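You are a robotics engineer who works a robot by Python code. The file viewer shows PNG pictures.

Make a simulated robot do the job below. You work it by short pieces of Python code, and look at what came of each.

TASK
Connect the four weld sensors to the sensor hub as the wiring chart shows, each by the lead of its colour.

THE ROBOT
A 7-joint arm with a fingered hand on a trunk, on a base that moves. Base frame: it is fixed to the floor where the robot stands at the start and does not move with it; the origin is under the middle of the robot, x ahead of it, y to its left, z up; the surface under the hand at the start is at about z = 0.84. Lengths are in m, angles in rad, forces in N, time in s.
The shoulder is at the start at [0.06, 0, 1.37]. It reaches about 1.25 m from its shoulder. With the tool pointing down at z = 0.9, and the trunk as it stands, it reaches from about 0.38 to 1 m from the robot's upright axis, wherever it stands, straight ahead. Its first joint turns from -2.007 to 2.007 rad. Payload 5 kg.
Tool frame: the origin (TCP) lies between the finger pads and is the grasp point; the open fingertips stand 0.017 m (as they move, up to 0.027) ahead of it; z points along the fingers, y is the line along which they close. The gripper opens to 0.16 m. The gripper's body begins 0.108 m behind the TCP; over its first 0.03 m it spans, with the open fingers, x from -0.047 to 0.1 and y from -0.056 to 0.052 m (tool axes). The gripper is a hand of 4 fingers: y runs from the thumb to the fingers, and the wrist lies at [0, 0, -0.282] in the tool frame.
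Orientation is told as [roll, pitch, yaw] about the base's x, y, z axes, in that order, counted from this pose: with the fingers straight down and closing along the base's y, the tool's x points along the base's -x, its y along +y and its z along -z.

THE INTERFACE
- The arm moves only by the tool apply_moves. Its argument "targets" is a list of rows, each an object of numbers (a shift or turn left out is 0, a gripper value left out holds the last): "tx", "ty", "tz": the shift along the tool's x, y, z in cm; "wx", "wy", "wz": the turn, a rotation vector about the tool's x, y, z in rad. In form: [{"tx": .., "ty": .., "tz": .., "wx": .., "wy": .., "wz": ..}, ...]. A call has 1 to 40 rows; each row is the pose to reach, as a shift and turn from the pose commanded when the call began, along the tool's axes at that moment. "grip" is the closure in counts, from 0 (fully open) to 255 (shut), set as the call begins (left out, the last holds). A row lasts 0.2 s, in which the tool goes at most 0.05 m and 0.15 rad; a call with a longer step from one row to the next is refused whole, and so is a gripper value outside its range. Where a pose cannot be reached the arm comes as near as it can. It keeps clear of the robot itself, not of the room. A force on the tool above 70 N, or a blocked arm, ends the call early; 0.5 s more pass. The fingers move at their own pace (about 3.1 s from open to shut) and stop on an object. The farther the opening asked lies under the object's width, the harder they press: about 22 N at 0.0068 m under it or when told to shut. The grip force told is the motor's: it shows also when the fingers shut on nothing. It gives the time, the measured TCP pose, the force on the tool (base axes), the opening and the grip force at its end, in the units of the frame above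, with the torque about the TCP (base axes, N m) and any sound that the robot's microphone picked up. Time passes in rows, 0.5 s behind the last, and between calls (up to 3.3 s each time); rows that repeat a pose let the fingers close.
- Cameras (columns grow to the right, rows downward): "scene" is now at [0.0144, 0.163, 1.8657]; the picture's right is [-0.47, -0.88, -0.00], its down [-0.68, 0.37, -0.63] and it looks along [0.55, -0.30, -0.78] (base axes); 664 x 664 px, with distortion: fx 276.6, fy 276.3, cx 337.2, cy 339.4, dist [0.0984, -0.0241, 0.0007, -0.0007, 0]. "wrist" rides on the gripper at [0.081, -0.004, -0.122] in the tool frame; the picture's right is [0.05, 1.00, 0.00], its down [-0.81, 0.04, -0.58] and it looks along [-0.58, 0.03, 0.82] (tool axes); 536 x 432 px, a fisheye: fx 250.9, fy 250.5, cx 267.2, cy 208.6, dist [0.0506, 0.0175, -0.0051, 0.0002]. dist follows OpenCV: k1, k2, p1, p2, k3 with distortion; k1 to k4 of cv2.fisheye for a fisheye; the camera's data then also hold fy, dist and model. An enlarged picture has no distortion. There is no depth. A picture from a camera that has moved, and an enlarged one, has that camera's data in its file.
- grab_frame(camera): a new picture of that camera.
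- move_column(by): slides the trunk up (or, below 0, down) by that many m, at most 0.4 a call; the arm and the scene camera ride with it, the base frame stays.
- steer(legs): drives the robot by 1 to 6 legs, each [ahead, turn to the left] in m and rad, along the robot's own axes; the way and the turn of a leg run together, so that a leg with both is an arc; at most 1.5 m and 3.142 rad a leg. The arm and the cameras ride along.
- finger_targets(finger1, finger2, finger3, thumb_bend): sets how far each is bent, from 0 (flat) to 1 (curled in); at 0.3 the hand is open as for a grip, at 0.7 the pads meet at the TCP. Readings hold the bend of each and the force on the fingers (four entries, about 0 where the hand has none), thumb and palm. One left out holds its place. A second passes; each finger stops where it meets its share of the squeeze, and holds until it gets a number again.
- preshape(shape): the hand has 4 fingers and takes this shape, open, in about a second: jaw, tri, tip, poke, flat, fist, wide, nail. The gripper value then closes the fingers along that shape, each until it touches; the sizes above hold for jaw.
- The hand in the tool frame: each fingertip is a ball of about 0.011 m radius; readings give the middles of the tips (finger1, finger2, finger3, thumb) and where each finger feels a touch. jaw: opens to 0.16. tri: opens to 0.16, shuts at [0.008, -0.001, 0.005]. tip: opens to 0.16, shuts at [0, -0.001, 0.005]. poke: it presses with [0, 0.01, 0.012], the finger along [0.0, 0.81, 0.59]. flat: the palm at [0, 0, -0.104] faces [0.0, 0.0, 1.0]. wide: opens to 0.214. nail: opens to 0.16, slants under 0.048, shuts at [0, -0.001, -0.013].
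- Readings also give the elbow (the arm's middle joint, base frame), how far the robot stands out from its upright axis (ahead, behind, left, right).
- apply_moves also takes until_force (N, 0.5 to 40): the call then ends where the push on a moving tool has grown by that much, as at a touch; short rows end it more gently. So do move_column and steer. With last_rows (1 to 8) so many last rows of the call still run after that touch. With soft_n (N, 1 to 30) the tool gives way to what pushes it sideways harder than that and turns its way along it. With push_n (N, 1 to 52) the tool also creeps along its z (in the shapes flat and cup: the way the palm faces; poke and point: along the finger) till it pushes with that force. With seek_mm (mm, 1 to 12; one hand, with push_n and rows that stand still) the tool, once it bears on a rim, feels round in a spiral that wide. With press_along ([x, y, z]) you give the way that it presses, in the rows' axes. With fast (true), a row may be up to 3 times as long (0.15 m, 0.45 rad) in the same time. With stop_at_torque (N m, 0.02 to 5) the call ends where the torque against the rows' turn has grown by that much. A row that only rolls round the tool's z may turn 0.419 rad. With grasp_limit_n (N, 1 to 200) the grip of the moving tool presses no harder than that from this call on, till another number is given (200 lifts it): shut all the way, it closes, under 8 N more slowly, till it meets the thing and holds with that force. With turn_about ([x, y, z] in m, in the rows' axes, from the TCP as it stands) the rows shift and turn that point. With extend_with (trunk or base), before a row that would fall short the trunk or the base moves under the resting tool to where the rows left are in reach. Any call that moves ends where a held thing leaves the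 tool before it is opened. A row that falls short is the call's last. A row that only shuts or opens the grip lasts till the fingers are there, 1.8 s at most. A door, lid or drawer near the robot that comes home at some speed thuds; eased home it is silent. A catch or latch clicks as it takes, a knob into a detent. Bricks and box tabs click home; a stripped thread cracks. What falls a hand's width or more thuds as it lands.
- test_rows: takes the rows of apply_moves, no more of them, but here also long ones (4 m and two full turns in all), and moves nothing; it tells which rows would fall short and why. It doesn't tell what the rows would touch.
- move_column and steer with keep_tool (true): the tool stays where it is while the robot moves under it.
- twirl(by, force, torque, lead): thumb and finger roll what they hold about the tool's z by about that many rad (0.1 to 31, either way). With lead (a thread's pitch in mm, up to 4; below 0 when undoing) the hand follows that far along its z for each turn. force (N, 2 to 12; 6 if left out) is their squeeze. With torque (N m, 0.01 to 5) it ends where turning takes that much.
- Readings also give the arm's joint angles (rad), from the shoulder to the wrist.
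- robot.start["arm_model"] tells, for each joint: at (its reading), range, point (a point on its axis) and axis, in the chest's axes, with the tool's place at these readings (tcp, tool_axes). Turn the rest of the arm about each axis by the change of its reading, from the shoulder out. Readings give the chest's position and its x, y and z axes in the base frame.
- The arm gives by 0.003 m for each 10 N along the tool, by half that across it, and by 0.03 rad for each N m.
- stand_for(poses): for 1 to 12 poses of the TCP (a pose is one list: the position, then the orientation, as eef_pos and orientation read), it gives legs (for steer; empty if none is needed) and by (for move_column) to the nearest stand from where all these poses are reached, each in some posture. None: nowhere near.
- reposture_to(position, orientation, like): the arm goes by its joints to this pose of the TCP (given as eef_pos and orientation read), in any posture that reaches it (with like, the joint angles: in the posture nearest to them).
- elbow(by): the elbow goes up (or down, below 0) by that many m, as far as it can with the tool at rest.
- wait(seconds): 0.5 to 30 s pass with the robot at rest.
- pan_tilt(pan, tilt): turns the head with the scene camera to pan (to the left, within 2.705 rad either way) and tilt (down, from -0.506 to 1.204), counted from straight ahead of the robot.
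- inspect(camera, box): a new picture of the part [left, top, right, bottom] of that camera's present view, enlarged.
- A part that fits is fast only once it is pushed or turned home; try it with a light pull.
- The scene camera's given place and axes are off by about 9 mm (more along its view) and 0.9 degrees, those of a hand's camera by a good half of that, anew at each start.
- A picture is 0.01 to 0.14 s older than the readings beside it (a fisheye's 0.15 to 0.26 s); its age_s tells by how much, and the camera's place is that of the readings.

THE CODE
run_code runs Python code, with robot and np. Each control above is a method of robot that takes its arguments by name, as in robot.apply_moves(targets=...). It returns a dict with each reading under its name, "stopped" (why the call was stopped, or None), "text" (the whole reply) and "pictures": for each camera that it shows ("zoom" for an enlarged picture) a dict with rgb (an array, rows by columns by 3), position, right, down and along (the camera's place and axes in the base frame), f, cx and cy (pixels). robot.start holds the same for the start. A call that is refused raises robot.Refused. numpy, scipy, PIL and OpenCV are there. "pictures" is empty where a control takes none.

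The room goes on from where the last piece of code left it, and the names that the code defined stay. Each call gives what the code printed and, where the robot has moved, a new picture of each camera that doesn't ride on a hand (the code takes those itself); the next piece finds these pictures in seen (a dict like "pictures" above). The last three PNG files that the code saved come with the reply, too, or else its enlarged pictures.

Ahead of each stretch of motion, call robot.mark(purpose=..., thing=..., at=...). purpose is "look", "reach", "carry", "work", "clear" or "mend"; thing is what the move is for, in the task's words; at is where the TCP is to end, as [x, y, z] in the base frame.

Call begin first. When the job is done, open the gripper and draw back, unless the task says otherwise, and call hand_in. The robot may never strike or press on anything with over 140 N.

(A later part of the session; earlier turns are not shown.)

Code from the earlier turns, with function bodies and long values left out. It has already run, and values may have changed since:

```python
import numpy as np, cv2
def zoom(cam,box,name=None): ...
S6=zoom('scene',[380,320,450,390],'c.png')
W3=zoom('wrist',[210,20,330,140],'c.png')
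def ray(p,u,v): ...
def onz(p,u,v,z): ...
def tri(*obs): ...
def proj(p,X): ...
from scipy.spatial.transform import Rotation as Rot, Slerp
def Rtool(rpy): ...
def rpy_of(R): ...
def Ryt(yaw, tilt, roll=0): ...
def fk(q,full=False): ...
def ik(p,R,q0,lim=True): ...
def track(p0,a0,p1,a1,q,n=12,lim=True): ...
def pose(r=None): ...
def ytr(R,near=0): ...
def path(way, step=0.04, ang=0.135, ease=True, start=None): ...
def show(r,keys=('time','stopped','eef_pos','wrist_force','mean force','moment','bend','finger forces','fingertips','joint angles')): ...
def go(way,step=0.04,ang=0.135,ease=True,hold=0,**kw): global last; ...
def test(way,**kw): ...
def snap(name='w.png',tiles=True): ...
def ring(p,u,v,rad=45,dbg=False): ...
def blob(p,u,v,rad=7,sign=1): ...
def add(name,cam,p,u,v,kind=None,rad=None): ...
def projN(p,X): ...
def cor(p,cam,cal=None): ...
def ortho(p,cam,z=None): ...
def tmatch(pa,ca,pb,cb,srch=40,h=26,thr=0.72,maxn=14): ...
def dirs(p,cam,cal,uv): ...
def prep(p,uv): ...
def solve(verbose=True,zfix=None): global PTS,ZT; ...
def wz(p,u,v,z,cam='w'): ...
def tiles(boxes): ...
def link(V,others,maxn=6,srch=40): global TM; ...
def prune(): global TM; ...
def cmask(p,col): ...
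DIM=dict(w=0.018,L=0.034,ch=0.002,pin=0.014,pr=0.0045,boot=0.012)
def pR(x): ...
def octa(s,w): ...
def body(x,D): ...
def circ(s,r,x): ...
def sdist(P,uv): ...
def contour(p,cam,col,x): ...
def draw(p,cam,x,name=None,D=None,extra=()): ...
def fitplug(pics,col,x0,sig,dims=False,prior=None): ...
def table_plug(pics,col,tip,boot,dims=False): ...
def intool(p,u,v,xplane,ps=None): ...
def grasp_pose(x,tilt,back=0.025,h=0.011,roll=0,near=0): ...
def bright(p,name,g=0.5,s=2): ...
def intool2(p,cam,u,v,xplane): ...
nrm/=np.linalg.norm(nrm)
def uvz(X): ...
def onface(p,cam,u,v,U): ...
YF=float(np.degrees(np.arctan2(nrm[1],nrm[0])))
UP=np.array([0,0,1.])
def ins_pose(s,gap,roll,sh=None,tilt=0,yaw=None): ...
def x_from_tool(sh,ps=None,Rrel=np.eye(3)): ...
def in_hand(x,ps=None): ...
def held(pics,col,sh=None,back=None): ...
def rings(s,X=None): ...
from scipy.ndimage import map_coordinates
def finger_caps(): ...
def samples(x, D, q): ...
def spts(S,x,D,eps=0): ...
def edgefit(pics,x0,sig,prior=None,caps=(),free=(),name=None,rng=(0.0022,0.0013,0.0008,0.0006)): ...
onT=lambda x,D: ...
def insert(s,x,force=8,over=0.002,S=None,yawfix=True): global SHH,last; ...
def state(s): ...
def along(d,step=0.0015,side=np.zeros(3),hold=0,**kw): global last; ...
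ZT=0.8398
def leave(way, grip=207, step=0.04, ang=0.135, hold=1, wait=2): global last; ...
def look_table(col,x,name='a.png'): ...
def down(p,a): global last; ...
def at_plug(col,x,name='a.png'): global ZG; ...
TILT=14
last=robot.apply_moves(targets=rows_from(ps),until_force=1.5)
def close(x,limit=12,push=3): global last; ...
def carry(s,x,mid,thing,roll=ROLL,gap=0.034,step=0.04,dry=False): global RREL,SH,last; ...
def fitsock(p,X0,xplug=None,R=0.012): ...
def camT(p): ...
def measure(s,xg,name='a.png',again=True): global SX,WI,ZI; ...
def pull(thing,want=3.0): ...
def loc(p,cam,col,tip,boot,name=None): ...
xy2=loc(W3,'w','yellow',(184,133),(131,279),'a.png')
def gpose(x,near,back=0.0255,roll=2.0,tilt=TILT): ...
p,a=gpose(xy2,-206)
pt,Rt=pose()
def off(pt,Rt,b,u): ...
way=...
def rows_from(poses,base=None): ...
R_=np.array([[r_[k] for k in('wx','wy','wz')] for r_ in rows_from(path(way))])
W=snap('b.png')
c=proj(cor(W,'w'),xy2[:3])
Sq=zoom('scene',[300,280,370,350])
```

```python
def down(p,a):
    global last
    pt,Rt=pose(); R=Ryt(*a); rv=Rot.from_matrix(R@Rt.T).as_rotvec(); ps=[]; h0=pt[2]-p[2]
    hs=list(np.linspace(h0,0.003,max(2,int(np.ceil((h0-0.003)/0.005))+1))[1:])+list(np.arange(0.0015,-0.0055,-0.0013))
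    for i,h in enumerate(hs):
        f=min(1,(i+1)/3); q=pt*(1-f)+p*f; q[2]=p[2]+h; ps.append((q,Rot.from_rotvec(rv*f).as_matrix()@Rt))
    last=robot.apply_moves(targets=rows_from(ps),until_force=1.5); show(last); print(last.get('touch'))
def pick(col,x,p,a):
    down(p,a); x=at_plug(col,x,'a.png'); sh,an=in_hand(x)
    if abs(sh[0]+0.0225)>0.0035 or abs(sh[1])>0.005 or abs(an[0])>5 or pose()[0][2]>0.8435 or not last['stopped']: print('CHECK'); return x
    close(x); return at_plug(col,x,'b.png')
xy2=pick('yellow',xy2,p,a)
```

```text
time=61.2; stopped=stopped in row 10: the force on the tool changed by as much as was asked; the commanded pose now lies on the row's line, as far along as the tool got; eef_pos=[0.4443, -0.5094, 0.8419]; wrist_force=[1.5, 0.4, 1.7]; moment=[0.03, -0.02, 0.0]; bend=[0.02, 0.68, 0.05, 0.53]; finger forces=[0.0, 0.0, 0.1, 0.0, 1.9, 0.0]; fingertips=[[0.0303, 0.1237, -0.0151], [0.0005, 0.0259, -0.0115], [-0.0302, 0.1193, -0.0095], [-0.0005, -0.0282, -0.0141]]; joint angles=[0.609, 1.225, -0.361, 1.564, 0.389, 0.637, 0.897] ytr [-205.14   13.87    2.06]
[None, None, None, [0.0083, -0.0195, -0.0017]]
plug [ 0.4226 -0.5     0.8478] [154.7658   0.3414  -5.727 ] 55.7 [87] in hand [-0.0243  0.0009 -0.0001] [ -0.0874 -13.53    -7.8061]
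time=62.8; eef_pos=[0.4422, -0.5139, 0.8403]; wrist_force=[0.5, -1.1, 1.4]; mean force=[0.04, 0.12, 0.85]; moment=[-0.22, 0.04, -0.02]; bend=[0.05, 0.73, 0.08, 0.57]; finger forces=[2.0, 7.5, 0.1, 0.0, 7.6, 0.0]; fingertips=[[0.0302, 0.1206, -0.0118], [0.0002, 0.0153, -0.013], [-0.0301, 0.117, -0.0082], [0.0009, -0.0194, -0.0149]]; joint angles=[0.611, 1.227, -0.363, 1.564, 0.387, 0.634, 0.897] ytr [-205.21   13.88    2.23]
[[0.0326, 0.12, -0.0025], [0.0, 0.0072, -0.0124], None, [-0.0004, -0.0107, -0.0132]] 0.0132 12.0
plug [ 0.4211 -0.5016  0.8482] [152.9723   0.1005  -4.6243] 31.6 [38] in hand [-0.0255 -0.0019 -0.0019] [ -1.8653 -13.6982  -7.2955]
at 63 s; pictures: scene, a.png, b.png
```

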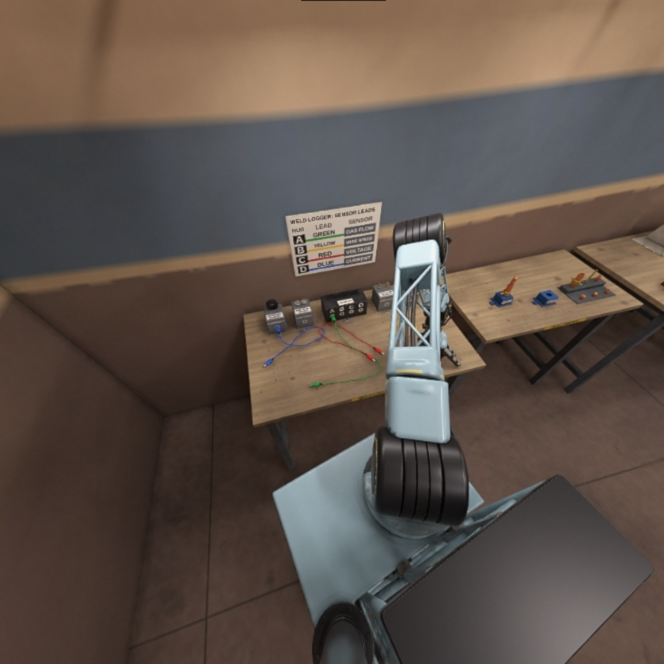

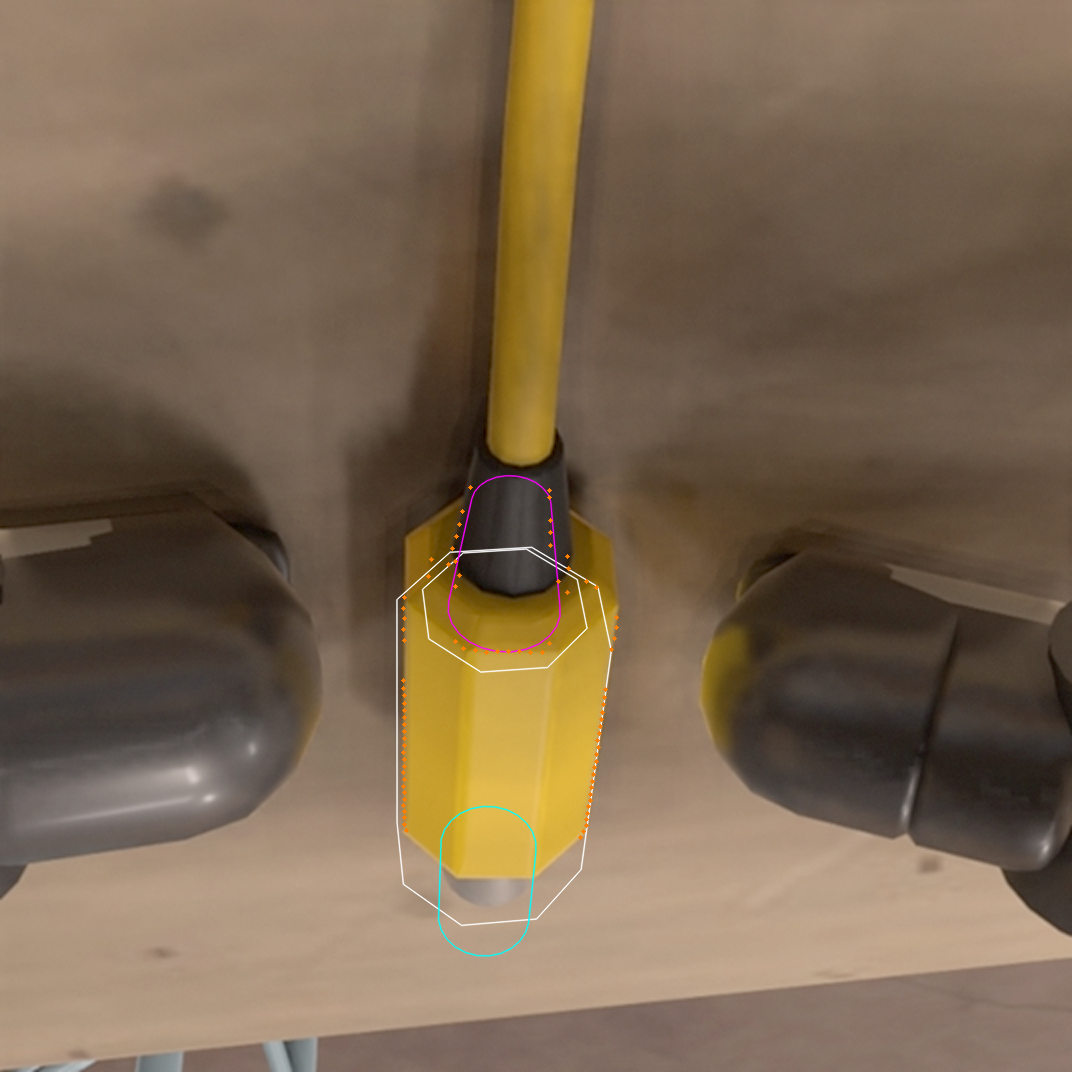

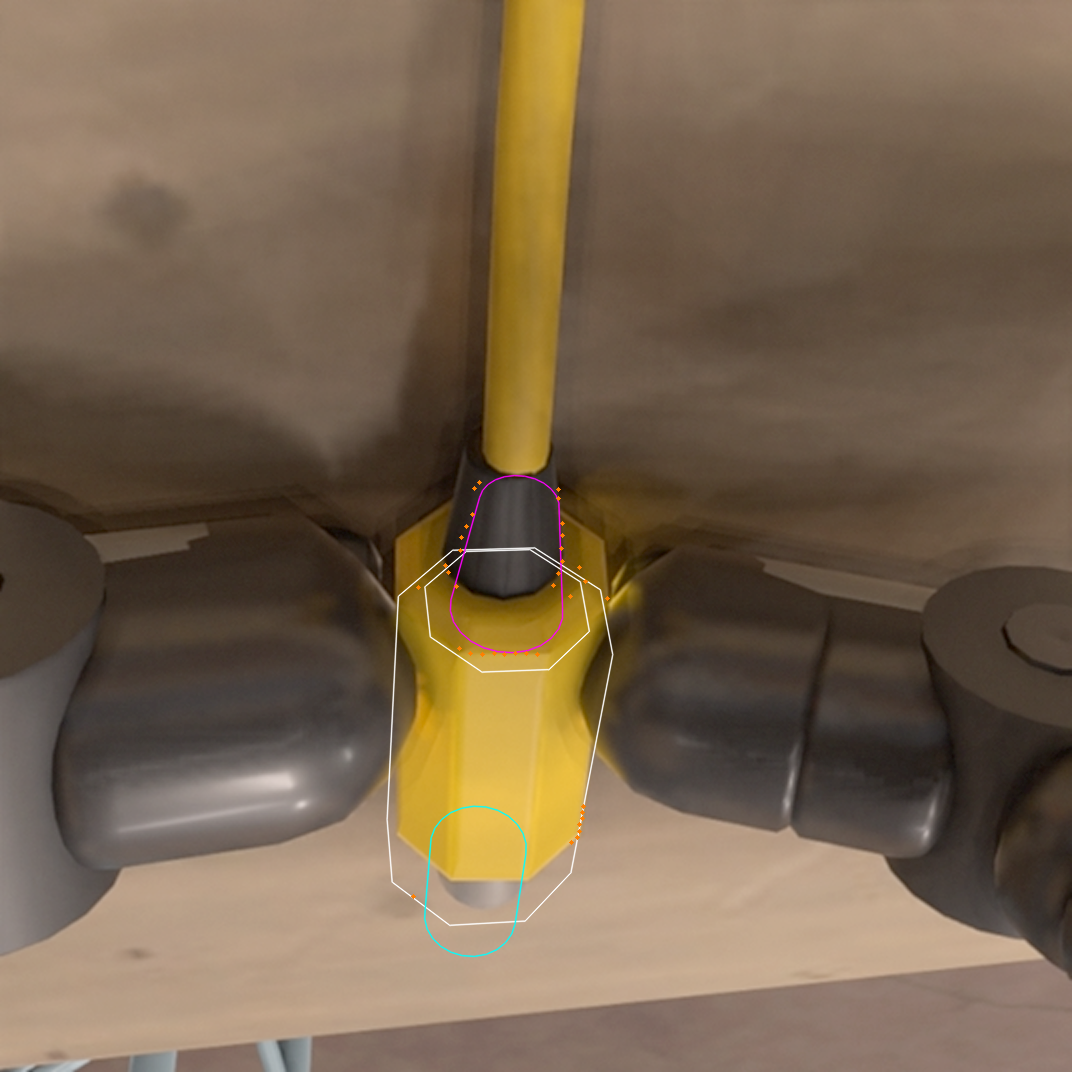

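```python
def escore(p,x,caps):
    q=cor(p,'w'); S=samples(x,DIM,q); uv=projN(q,spts(S,x,DIM)); tg=projN(q,spts(S,x,DIM,0.01))-uv; tg/=np.linalg.norm(tg,axis=1)[:,None]; nr=np.stack([-tg[:,1],tg[:,0]],1)
    im=cv2.GaussianBlur(np.sqrt(p['rgb'].astype(np.float32)),(0,0),1.0)
    f=lambda P:np.stack([map_coordinates(im[...,c],[P[:,1],P[:,0]],order=1,mode='nearest') for c in range(3)],1)
    return np.minimum(np.linalg.norm(f(uv+2.5*nr)-f(uv-2.5*nr),axis=1),4).mean()
def refit(Z,x,name=None,span=0.007):
    caps=finger_caps(); best=[]
    for da in np.arange(-span,span+1e-6,0.0007):
        for dl in np.arange(-0.004,0.0041,0.0007):
            x0=x.copy(); x0[:3]+=pR(x)@[da,dl,0]; best.append((escore(Z,x0,caps),x0))
    x0=max(best,key=lambda t:t[0])[1]
    x2,sd,c,n=edgefit([(Z,'w')],x0,[0.01,0.01,0.01,0.2,0.01,0.04],onT,caps=caps,name=name,rng=(0.001,0.0007,0.0005))
    print('plug',x2[:3],np.degrees(x2[3:]),round(c,1),n,'score',round(escore(Z,x2,caps),2),'in hand',*in_hand(x2)); return x2
def at_plug(col,x,name='a.png'):
    global ZG
    ZG=zoom('wrist',[200,130,340,270]); x=x.copy(); x[2]=ZT+DIM['w']/2; x[4]=0; x[5]=0
    return refit(ZG,x,name)
xy2[3]=np.radians(154.7); xy2=at_plug('yellow',xy2)
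```

```text
plug [ 0.4269 -0.505   0.8477] [155.0165  -0.735    0.2919] 23.0 [58] score 2.82 in hand [-0.0189 -0.0012 -0.0031] [  0.2046 -14.6194  -1.8842]
at 63 s; pictures: a.png
```

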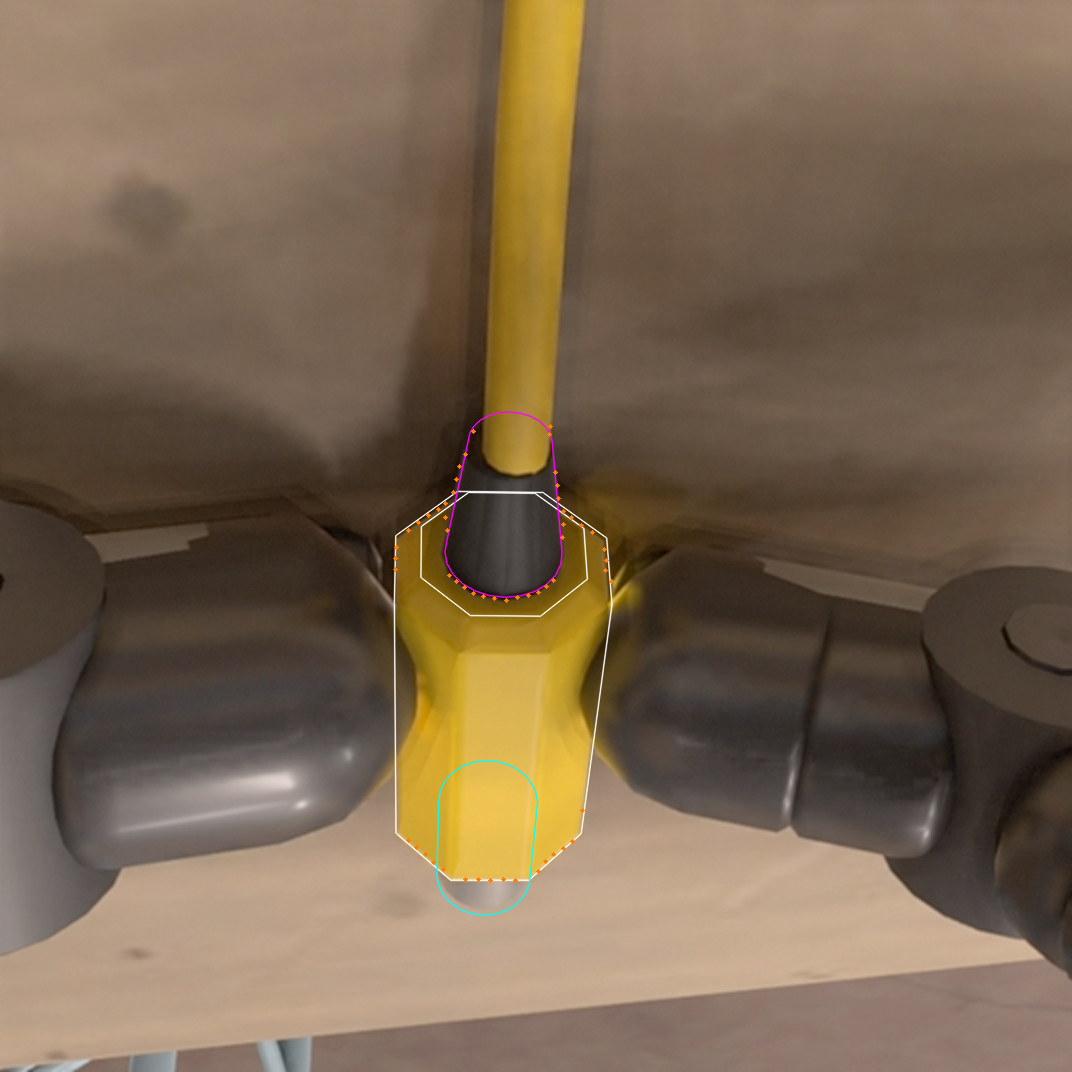

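```python
ROLL=32.5
carry('B',xy2,lambda pt,a0,p,a:[(np.array([0.53,-0.50,0.945]),(-155,14,4)),(np.array([0.68,-0.42,0.965]),(-80,14,14)),(np.array([0.755,-0.31,0.915]),(-25,14,27))],'yellow plug to hub socket B',roll=ROLL)
xh=measure('B',xy2); Sq=zoom('scene',[300,280,440,420]); bright(Sq,'c.png',0.8,1.3)
```

```text
29 every row is in reach
fingertips at the last pose, as now bent (base frame): [[0.804, -0.185, 0.95], [0.811, -0.282, 0.899], [0.859, -0.207, 0.956], [0.804, -0.312, 0.882]]
time=69.0; eef_pos=[0.8153, -0.289, 0.881]; wrist_force=[-0.2, -0.7, -0.5]; moment=[0.0, 0.02, 0.0]; bend=[0.27, 0.73, 0.25, 0.58]; finger forces=[0.1, 18.0, 0.1, 0.0, 18.0, 0.1]; fingertips=[[0.0302, 0.0948, 0.0042], [-0.0001, 0.0146, -0.0118], [-0.03, 0.0973, 0.0045], [-0.0002, -0.0181, -0.0137]]; joint angles=[1.126, 1.611, 1.051, 1.288, -0.785, 0.709, -1.566] ytr [-13.24  13.78  33.04]
time=70.0; eef_pos=[0.8153, -0.2891, 0.8807]; wrist_force=[0.1, 0.9, 0.3]; mean force=[0.01, 0.04, -0.1]; moment=[0.01, 0.03, 0.02]; bend=[0.04, 0.73, 0.05, 0.58]; finger forces=[0.0, 17.8, 0.0, 0.1, 17.9, 0.1]; fingertips=[[0.0299, 0.1234, -0.0136], [0.0005, 0.0136, -0.0116], [-0.03, 0.1192, -0.0109], [-0.0002, -0.0181, -0.0137]]; joint angles=[1.126, 1.614, 1.052, 1.285, -0.785, 0.714, -1.574] ytr [-12.89  13.7   32.99]
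[None, [-0.0005, 0.0068, -0.0103], None, [0.0004, -0.0082, -0.0112]]
socket [-0.0012  0.0017  0.0002] n 58 rms 0.4
moved in hand [0.     0.     0.0008] [-0.3457 -0.293   0.2807] cost 14.4 [58]
angles [-12.6841  -0.8361  31.2869] tip-socket [-0.0168  0.0004  0.0012]
at 70 s; pictures: scene, b.png, a.png, c.png
```

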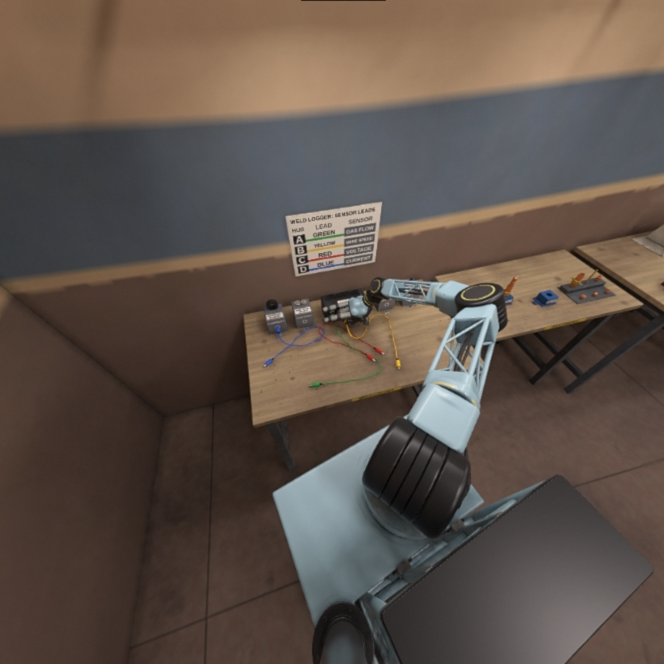

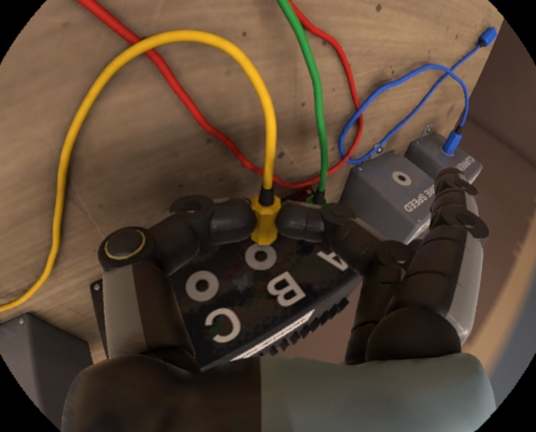

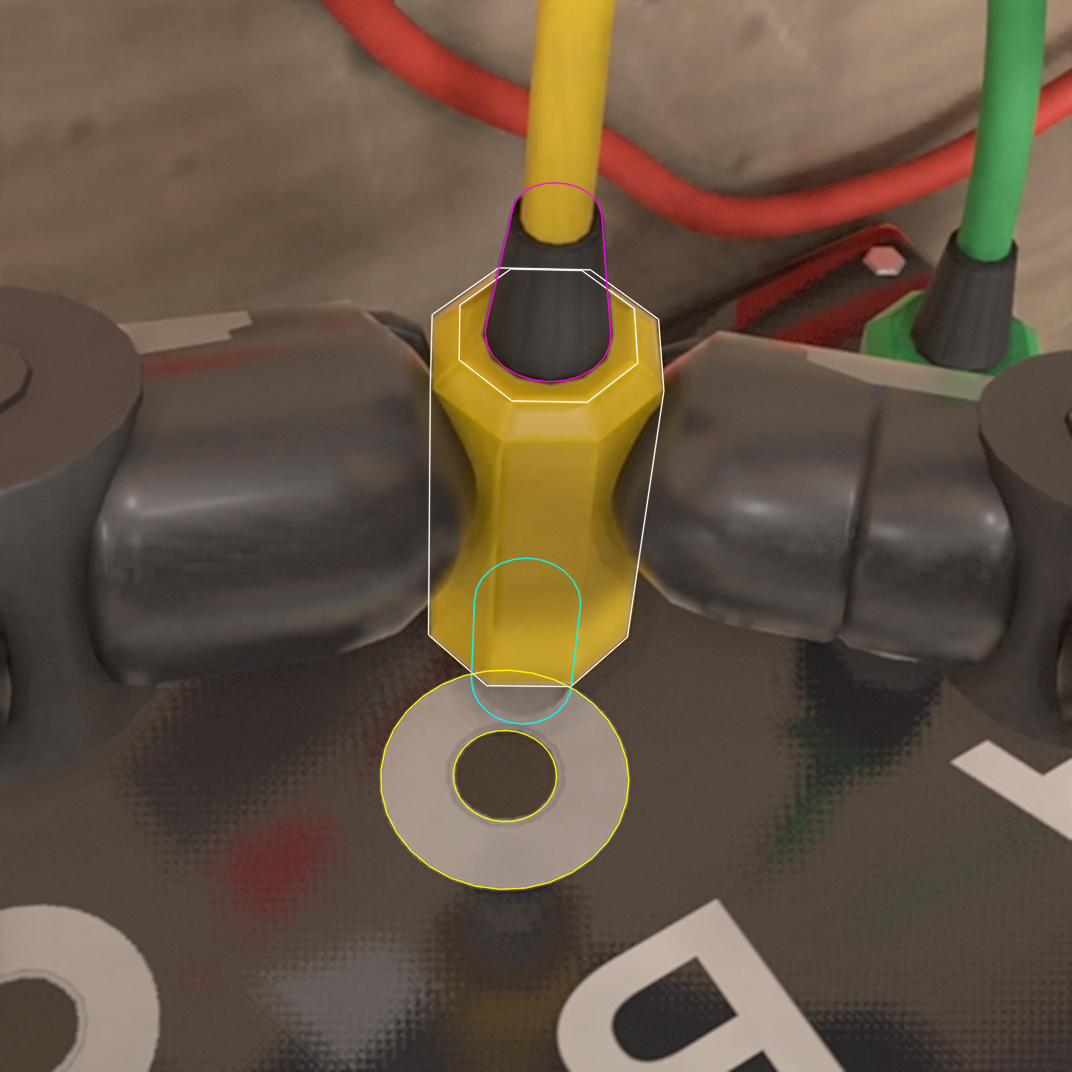

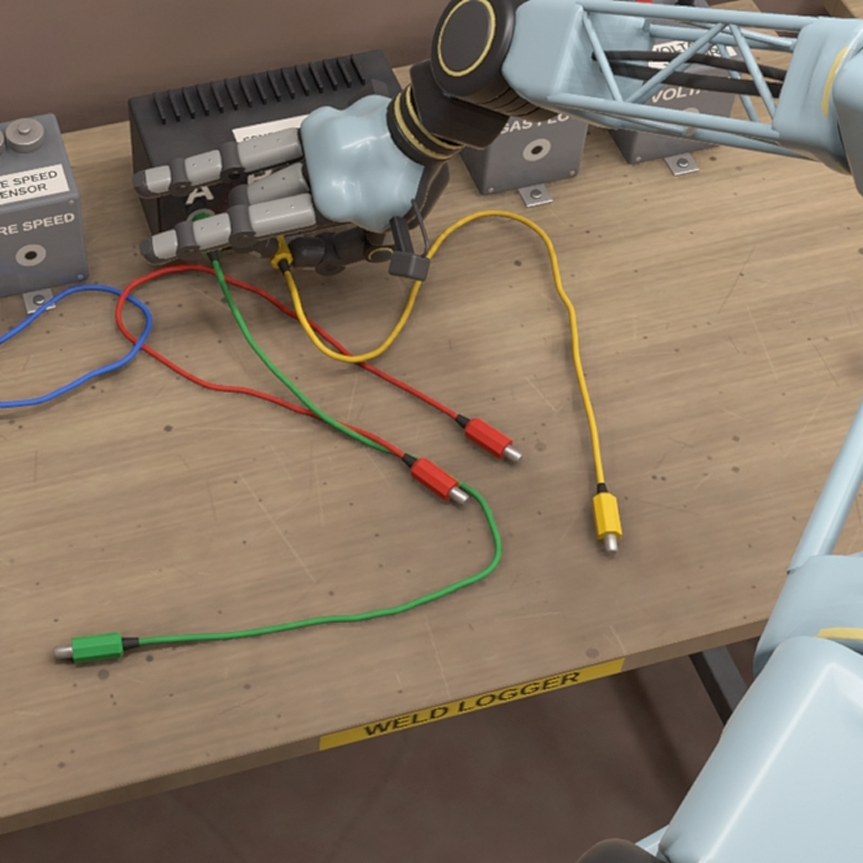

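```python
def seat(s,x,thing):
    r=insert(s,x,force=18,over=0.005,S=SX); heard=[l for l in r['text'].split('\n') if 'heard' in l]; print(heard)
    pt,Rt=pose(); gap=(SX-(pt+Rt@SHH))@nrm; print('gap',round(gap,4))
    Za=zoom('wrist',[200,160,330,290]); bright(Za,'a.png',0.6,1.2)
    if heard and 'snap' in heard[0] and gap<0.002:
        pull(thing,3.5); Za=zoom('wrist',[200,160,330,290]); bright(Za,'b.png',0.6,1.2)
seat('B',xh,'yellow plug')
SO=zoom('scene',[370,335,430,395]); bright(SO,'c.png',0.8,1)
```

```text
time=73.2; eef_pos=[0.8427, -0.2971, 0.878]; wrist_force=[-12.4, 2.8, 0.8]; moment=[0.0, -0.03, -0.02]; bend=[0.01, 0.73, 0.07, 0.58]; finger forces=[0.0, 18.7, 0.0, 0.1, 17.9, 0.0]; fingertips=[[0.0289, 0.1254, -0.0156], [0.0005, 0.0136, -0.0116], [-0.0301, 0.1176, -0.0082], [-0.0006, -0.0178, -0.0154]]; joint angles=[1.082, 1.644, 1.086, 1.189, -0.792, 0.747, -1.592] ytr [-12.72  14.82  32.69]
shoulder-socket [-0.0036  0.0003 -0.0008] F(u,v,z) [-12.7  -0.    0.8]
[]
gap 0.0024
at 73 s; pictures: scene, a.png, c.png
```

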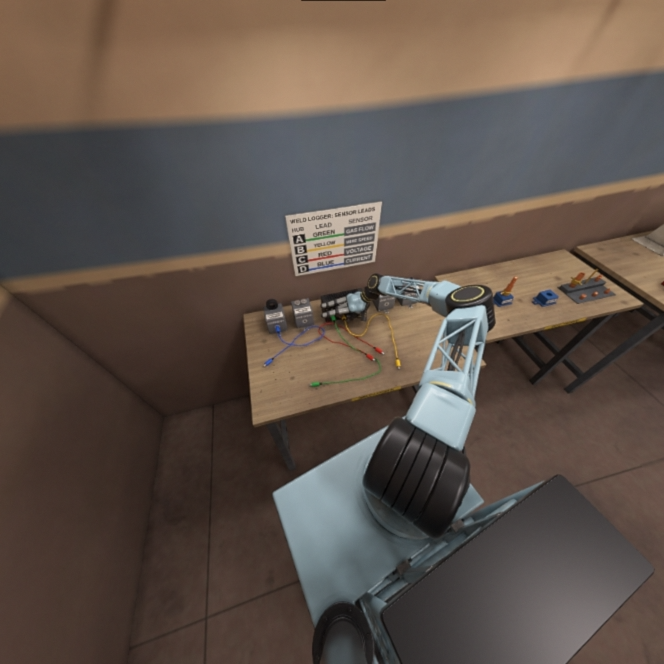

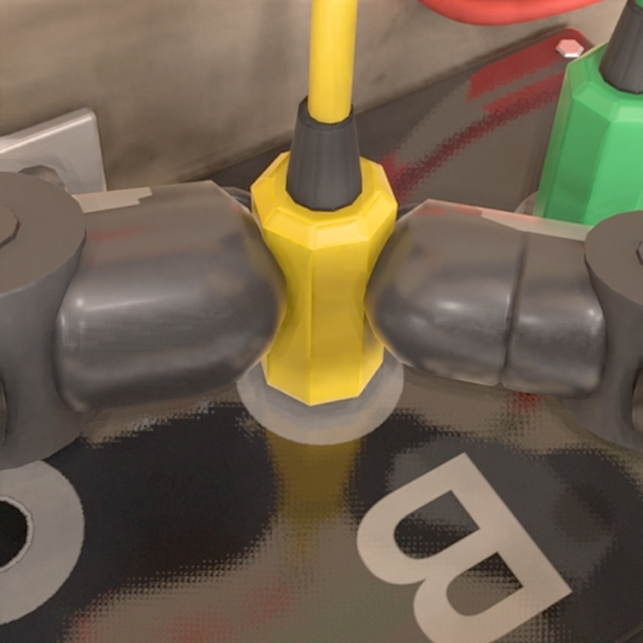

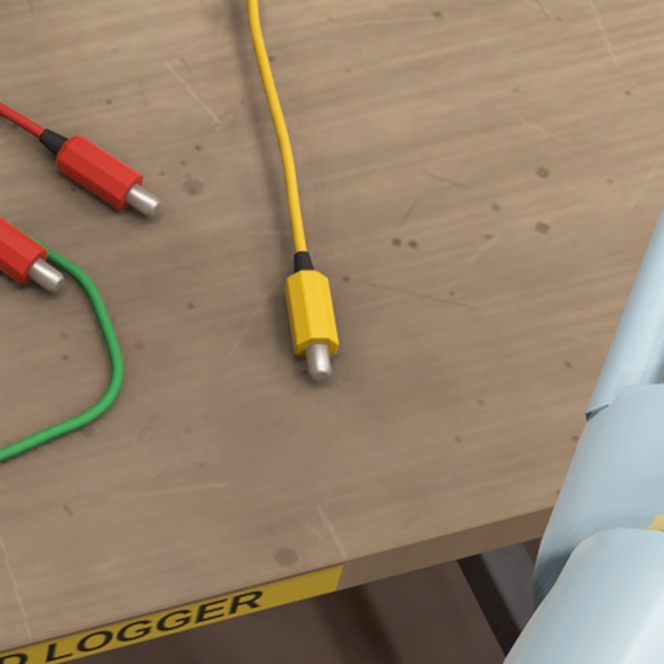

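```python
r=along(0.0045,until_force=12); print([l for l in r['text'].split('\n') if 'heard' in l]); pt,Rt=pose(); print('gap',(SX-(pt+Rt@SHH))@nrm, r.get('touch'))
Za=zoom('wrist',[200,160,330,290]); bright(Za,'a.png',0.6,1.5)
```

```text
time=74.2; eef_pos=[0.8457, -0.2978, 0.8791]; wrist_force=[-14.9, 4.7, 1.3]; moment=[-0.02, -0.06, -0.02]; bend=[0.01, 0.73, 0.07, 0.58]; finger forces=[0.1, 19.6, 0.0, 0.0, 18.1, 0.0]; fingertips=[[0.0289, 0.1254, -0.0156], [0.0005, 0.0136, -0.0116], [-0.0301, 0.1176, -0.0082], [-0.0006, -0.0178, -0.0154]]; joint angles=[1.073, 1.646, 1.087, 1.173, -0.789, 0.756, -1.595] ytr [-12.72  14.82  32.69]
['heard: snap']
gap -0.0006910943950996023 [None, [-0.0032, 0.0073, -0.0059], None, [-0.0027, -0.0093, -0.0078]]
at 74 s; pictures: scene, a.png
```

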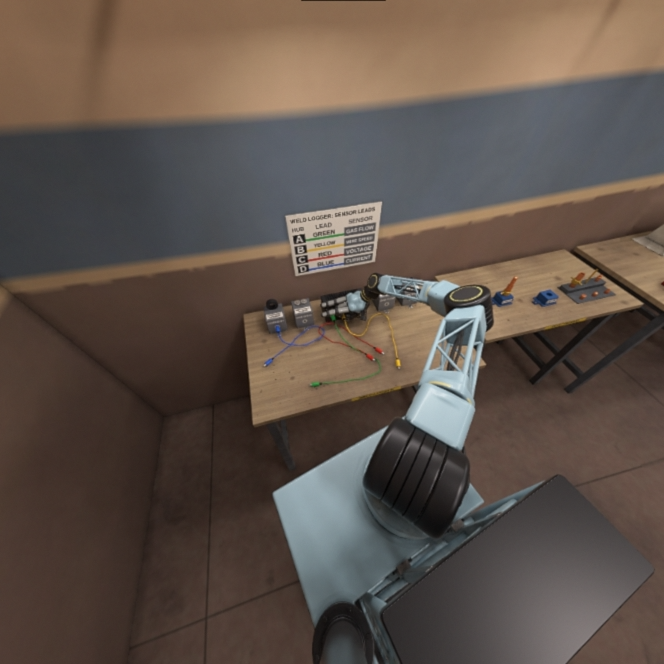

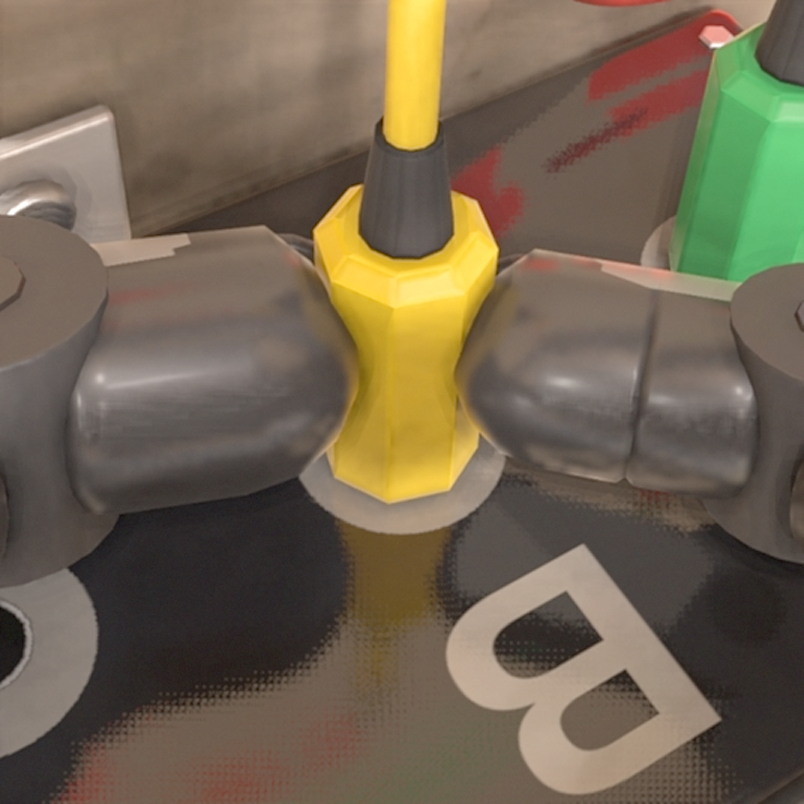

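```python
pull('yellow plug',3.5); print(last.get('touch'))
Za=zoom('wrist',[200,160,330,290]); bright(Za,'b.png',0.6,1.2)
SO=zoom('scene',[370,335,430,395]); xy1=loc(SO,'s','yellow',(320,378),(303,252),'a.png')
p,a=gpose(xy1,-206,back=0.026); pt,Rt=pose(); print(p,a)
way=[(off(pt,Rt,0.008,0.02),(YF,14,32)),(off(pt,Rt,0.05,0.05),(YF-8,14,26)),((pt+p)/2+[-0.02,0,0.095],(-105,12,8)),(p+[0.01,0.005,0.055],(a[0]+12,14,2.5)),(p+UP*0.026,a)]
test(way)
```

```text
time=75.3; eef_pos=[0.8454, -0.2975, 0.8793]; wrist_force=[4.2, -0.5, 1.8]; moment=[-0.02, 0.07, 0.04]; bend=[0.01, 0.73, 0.07, 0.58]; finger forces=[0.1, 18.0, 0.0, 0.0, 18.2, 0.0]; fingertips=[[0.0289, 0.1254, -0.0156], [0.0005, 0.0136, -0.0116], [-0.0301, 0.1176, -0.0082], [0.0001, -0.0182, -0.0137]]; joint angles=[1.079, 1.642, 1.086, 1.183, -0.789, 0.745, -1.592] ytr [-12.8   14.89  32.68]
pull F(u,v,z) [4.2 0.4 1.8] [4.2 0.4 1.8]
[None, [-0.0032, 0.007, -0.0061], None, [-0.0027, -0.0102, -0.0085]]
yellow [ 0.4816 -0.3827  0.8481] 151.53823855994952 5.3 [88]
[ 0.5011 -0.3944  0.8415] (np.float64(-208.46176144005048), 14, 2.0)
29 every row is in reach
fingertips at the last pose, as now bent (base frame): [[0.471, -0.521, 0.879], [0.497, -0.409, 0.879], [0.422, -0.485, 0.886], [0.512, -0.381, 0.88]]
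at 75 s; pictures: scene, b.png, a.png
```

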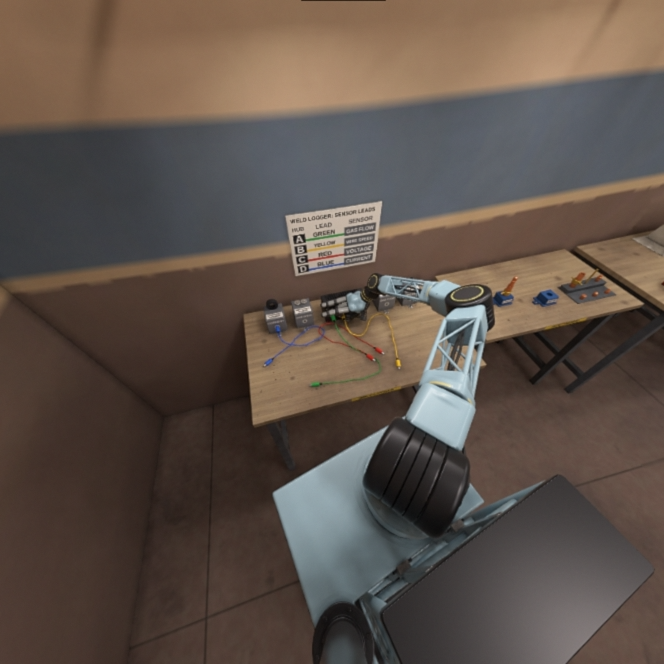

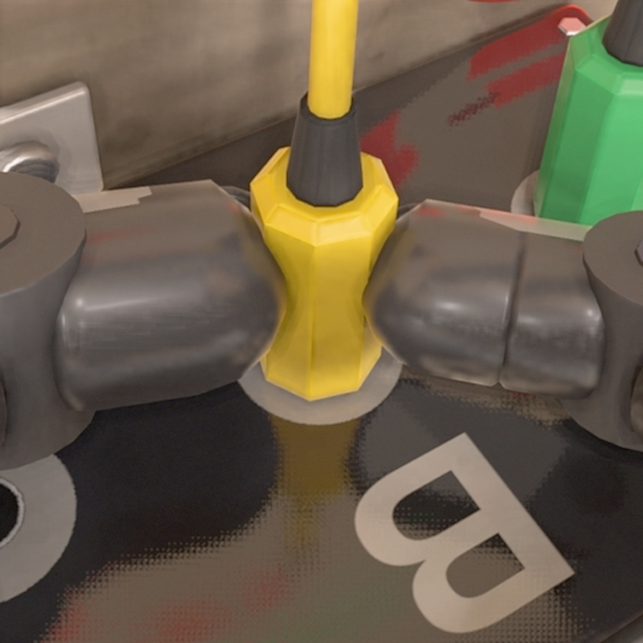

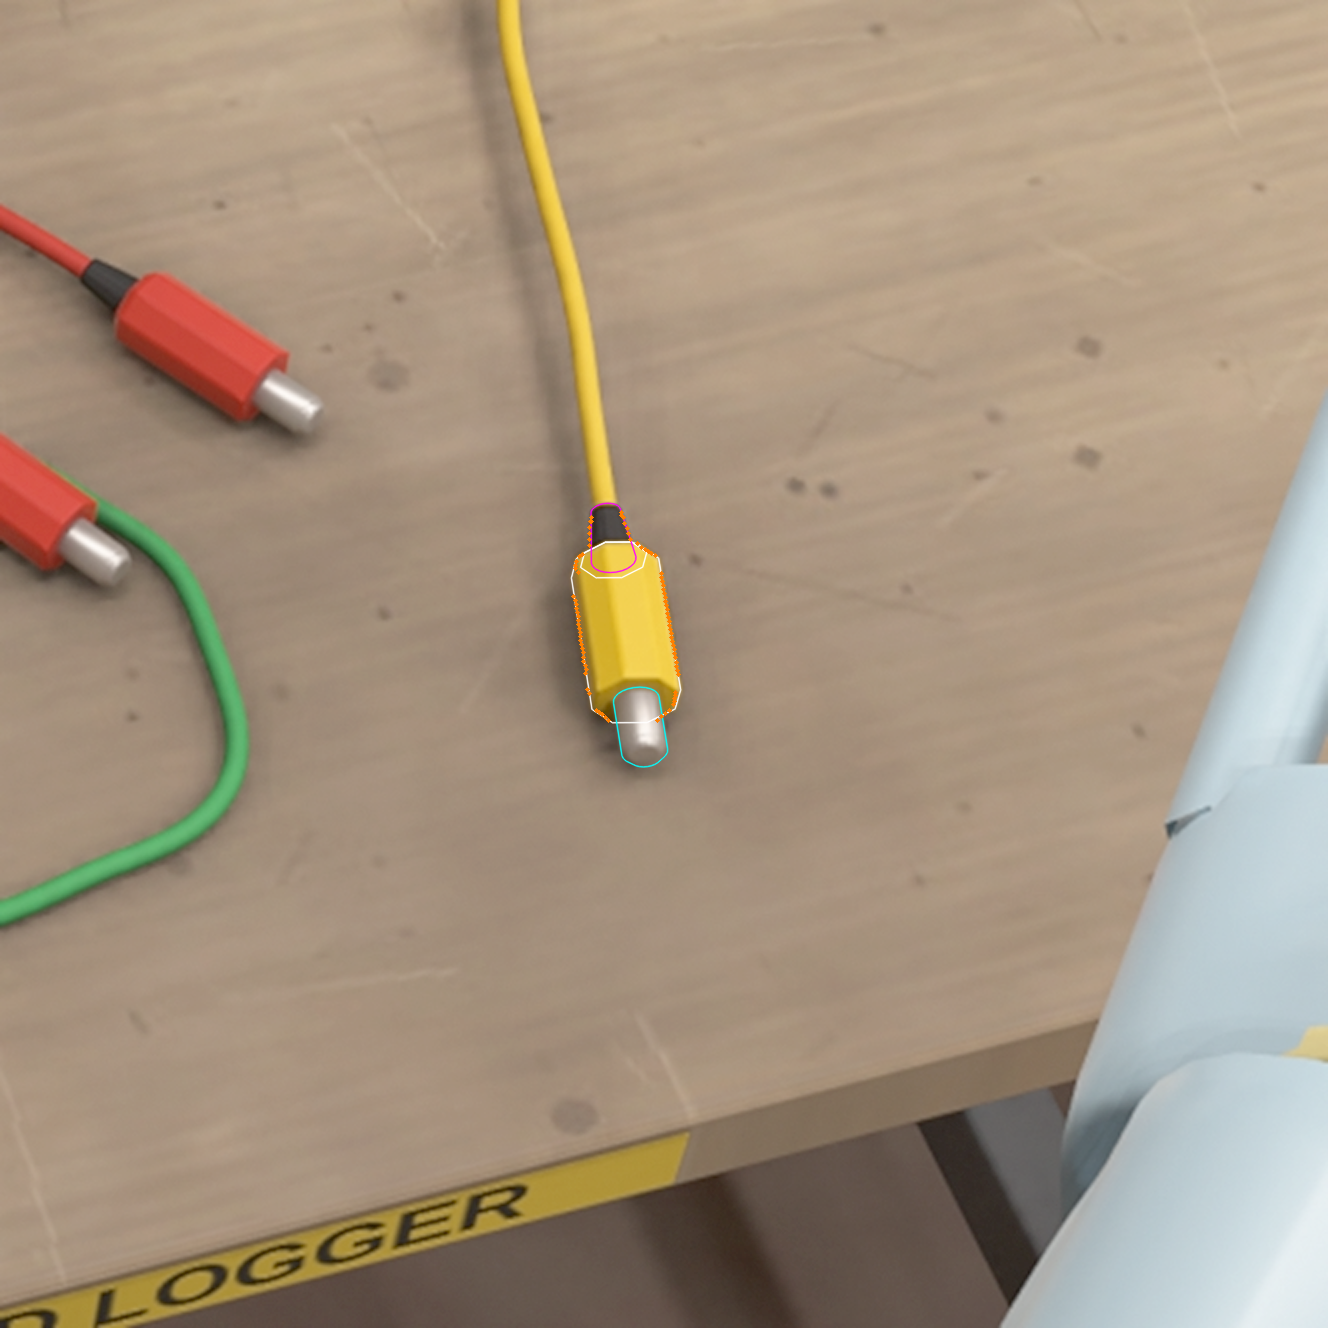

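```python
robot.mark(purpose='reach',thing='yellow lead, other plug',at=[float(v) for v in p])
r=leave(way,hold=0)
W=snap('c.png'); c=proj(cor(W,'w'),xy1[:3]-pR(xy1)[:,0]*0.017); Z=zoom('wrist',[c[0]-65,c[1]-65,c[0]+65,c[1]+65]); xt=refit(Z,xy1,'a.png')
print(xt[:3]-xy1[:3],np.degrees(xt[3]-xy1[3]))
```

```text
31 rows
time=83.1; eef_pos=[0.5018, -0.3965, 0.8664]; wrist_force=[0.1, -0.6, -0.7]; moment=[0.01, 0.0, 0.01]; bend=[0.01, 0.68, 0.02, 0.53]; finger forces=[0.0, 0.0, 0.0, 0.1, 0.0, 0.0]; fingertips=[[0.03, 0.125, -0.0145], [0.0005, 0.0252, -0.0126], [-0.0302, 0.1248, -0.0154], [0.0004, -0.0282, -0.0138]]; joint angles=[0.48, 1.131, -0.278, 1.702, 0.332, 0.593, 1.134] ytr [-208.21   14.1     1.89]
plug [ 0.4841 -0.3864  0.8475] [151.7627  -0.2284  -0.4145] 21.4 [113] score 3.45 in hand [-0.0151 -0.0011  0.0233] [ -0.0388 -14.3299  -2.3134]
[ 0.0026 -0.0037 -0.0007] 0.22444866373312933
at 83 s; pictures: scene, c.png, a.png
```

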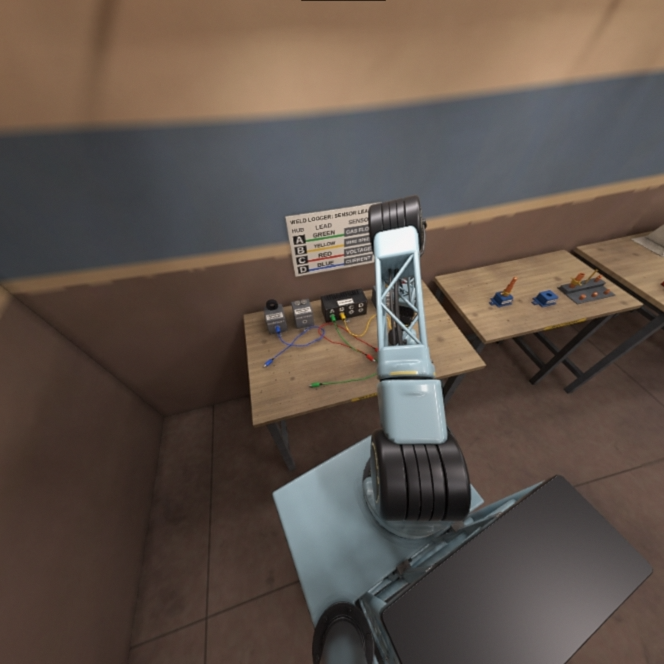

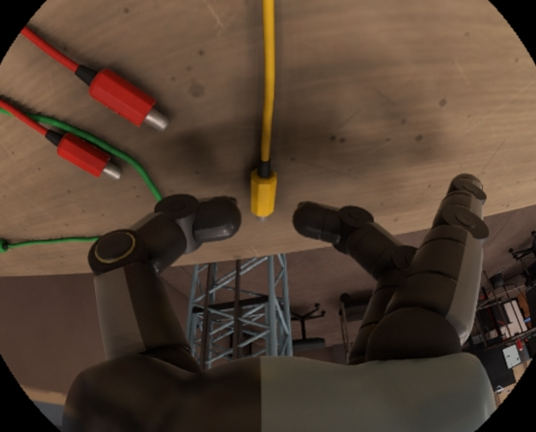

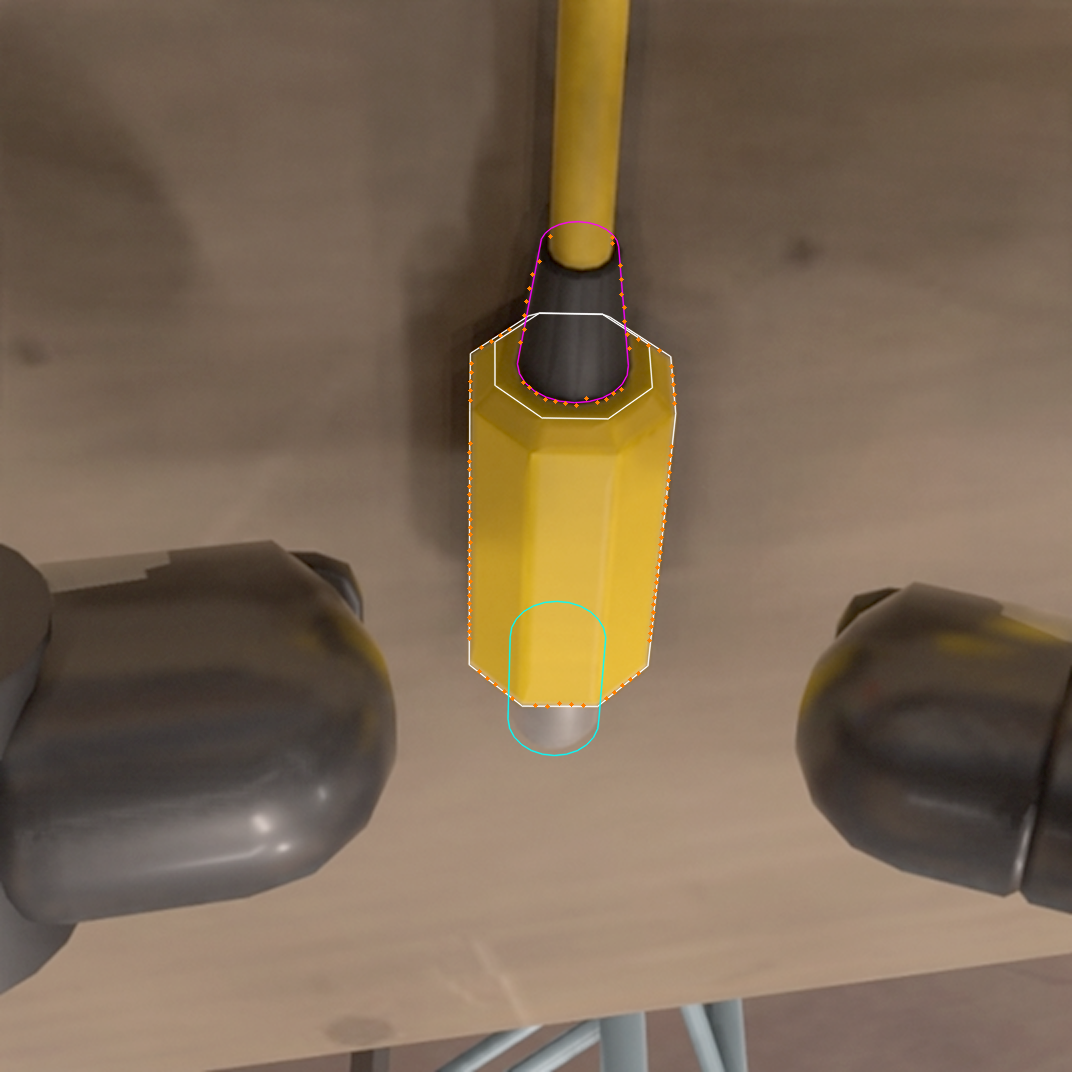

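```python
ZR=zoom('wrist',[30,50,180,200],'c.png')
xy1=xt; p,a=gpose(xy1,-208,back=0.0255,roll=1.7)
xy1=pick('yellow',xy1,p,a)
```

```text
time=85.8; stopped=stopped in row 11: the force on the tool changed by as much as was asked; the commanded pose now lies on the row's line, as far along as the tool got; eef_pos=[0.5018, -0.3974, 0.8404]; wrist_force=[0.0, -0.5, 1.8]; moment=[0.05, -0.02, 0.03]; bend=[0.01, 0.68, 0.02, 0.53]; finger forces=[0.0, 0.1, 0.1, 0.1, 2.2, 0.1]; fingertips=[[0.03, 0.125, -0.0145], [0.0005, 0.0252, -0.0126], [-0.0302, 0.1248, -0.0154], [-0.0003, -0.0271, -0.0136]]; joint angles=[0.489, 1.178, -0.269, 1.672, 0.34, 0.574, 1.131] ytr [-208.15   13.99    1.89]
[None, None, None, [0.0086, -0.0203, -0.0022]]
plug [ 0.4836 -0.385   0.8474] [151.387   -0.2391  -0.0263] 38.7 [113] score 3.48 in hand [-0.0229 -0.0022 -0.0015] [ -0.4816 -14.2113  -2.033 ]
time=88.7; eef_pos=[0.5018, -0.3973, 0.843]; wrist_force=[-0.6, -2.4, 5.0]; mean force=[-0.69, -1.44, 4.28]; moment=[-0.57, 0.18, 0.03]; bend=[0.07, 0.73, 0.25, 0.57]; finger forces=[4.0, 9.3, 1.1, 0.1, 9.2, 0.0]; fingertips=[[0.0298, 0.118, -0.0083], [-0.0002, 0.014, -0.0126], [-0.03, 0.0953, 0.0038], [0.0006, -0.0208, -0.0143]]; joint angles=[0.48, 1.176, -0.276, 1.677, 0.339, 0.567, 1.136] ytr [-207.95   13.82    2.5 ]
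[[0.031, 0.1178, -0.0008], [0.0002, 0.0061, -0.0117], [-0.0278, 0.0957, 0.0127], [0.0003, -0.0104, -0.012]] 0.0112 11.4
plug [ 0.4815 -0.3855  0.8481] [151.4162  -0.3458   1.8535] 16.4 [61] score 2.79 in hand [-0.024  -0.0007  0.0006] [ -0.6671 -14.1387  -0.8095]
at 89 s; pictures: scene, c.png, a.png, b.png
```

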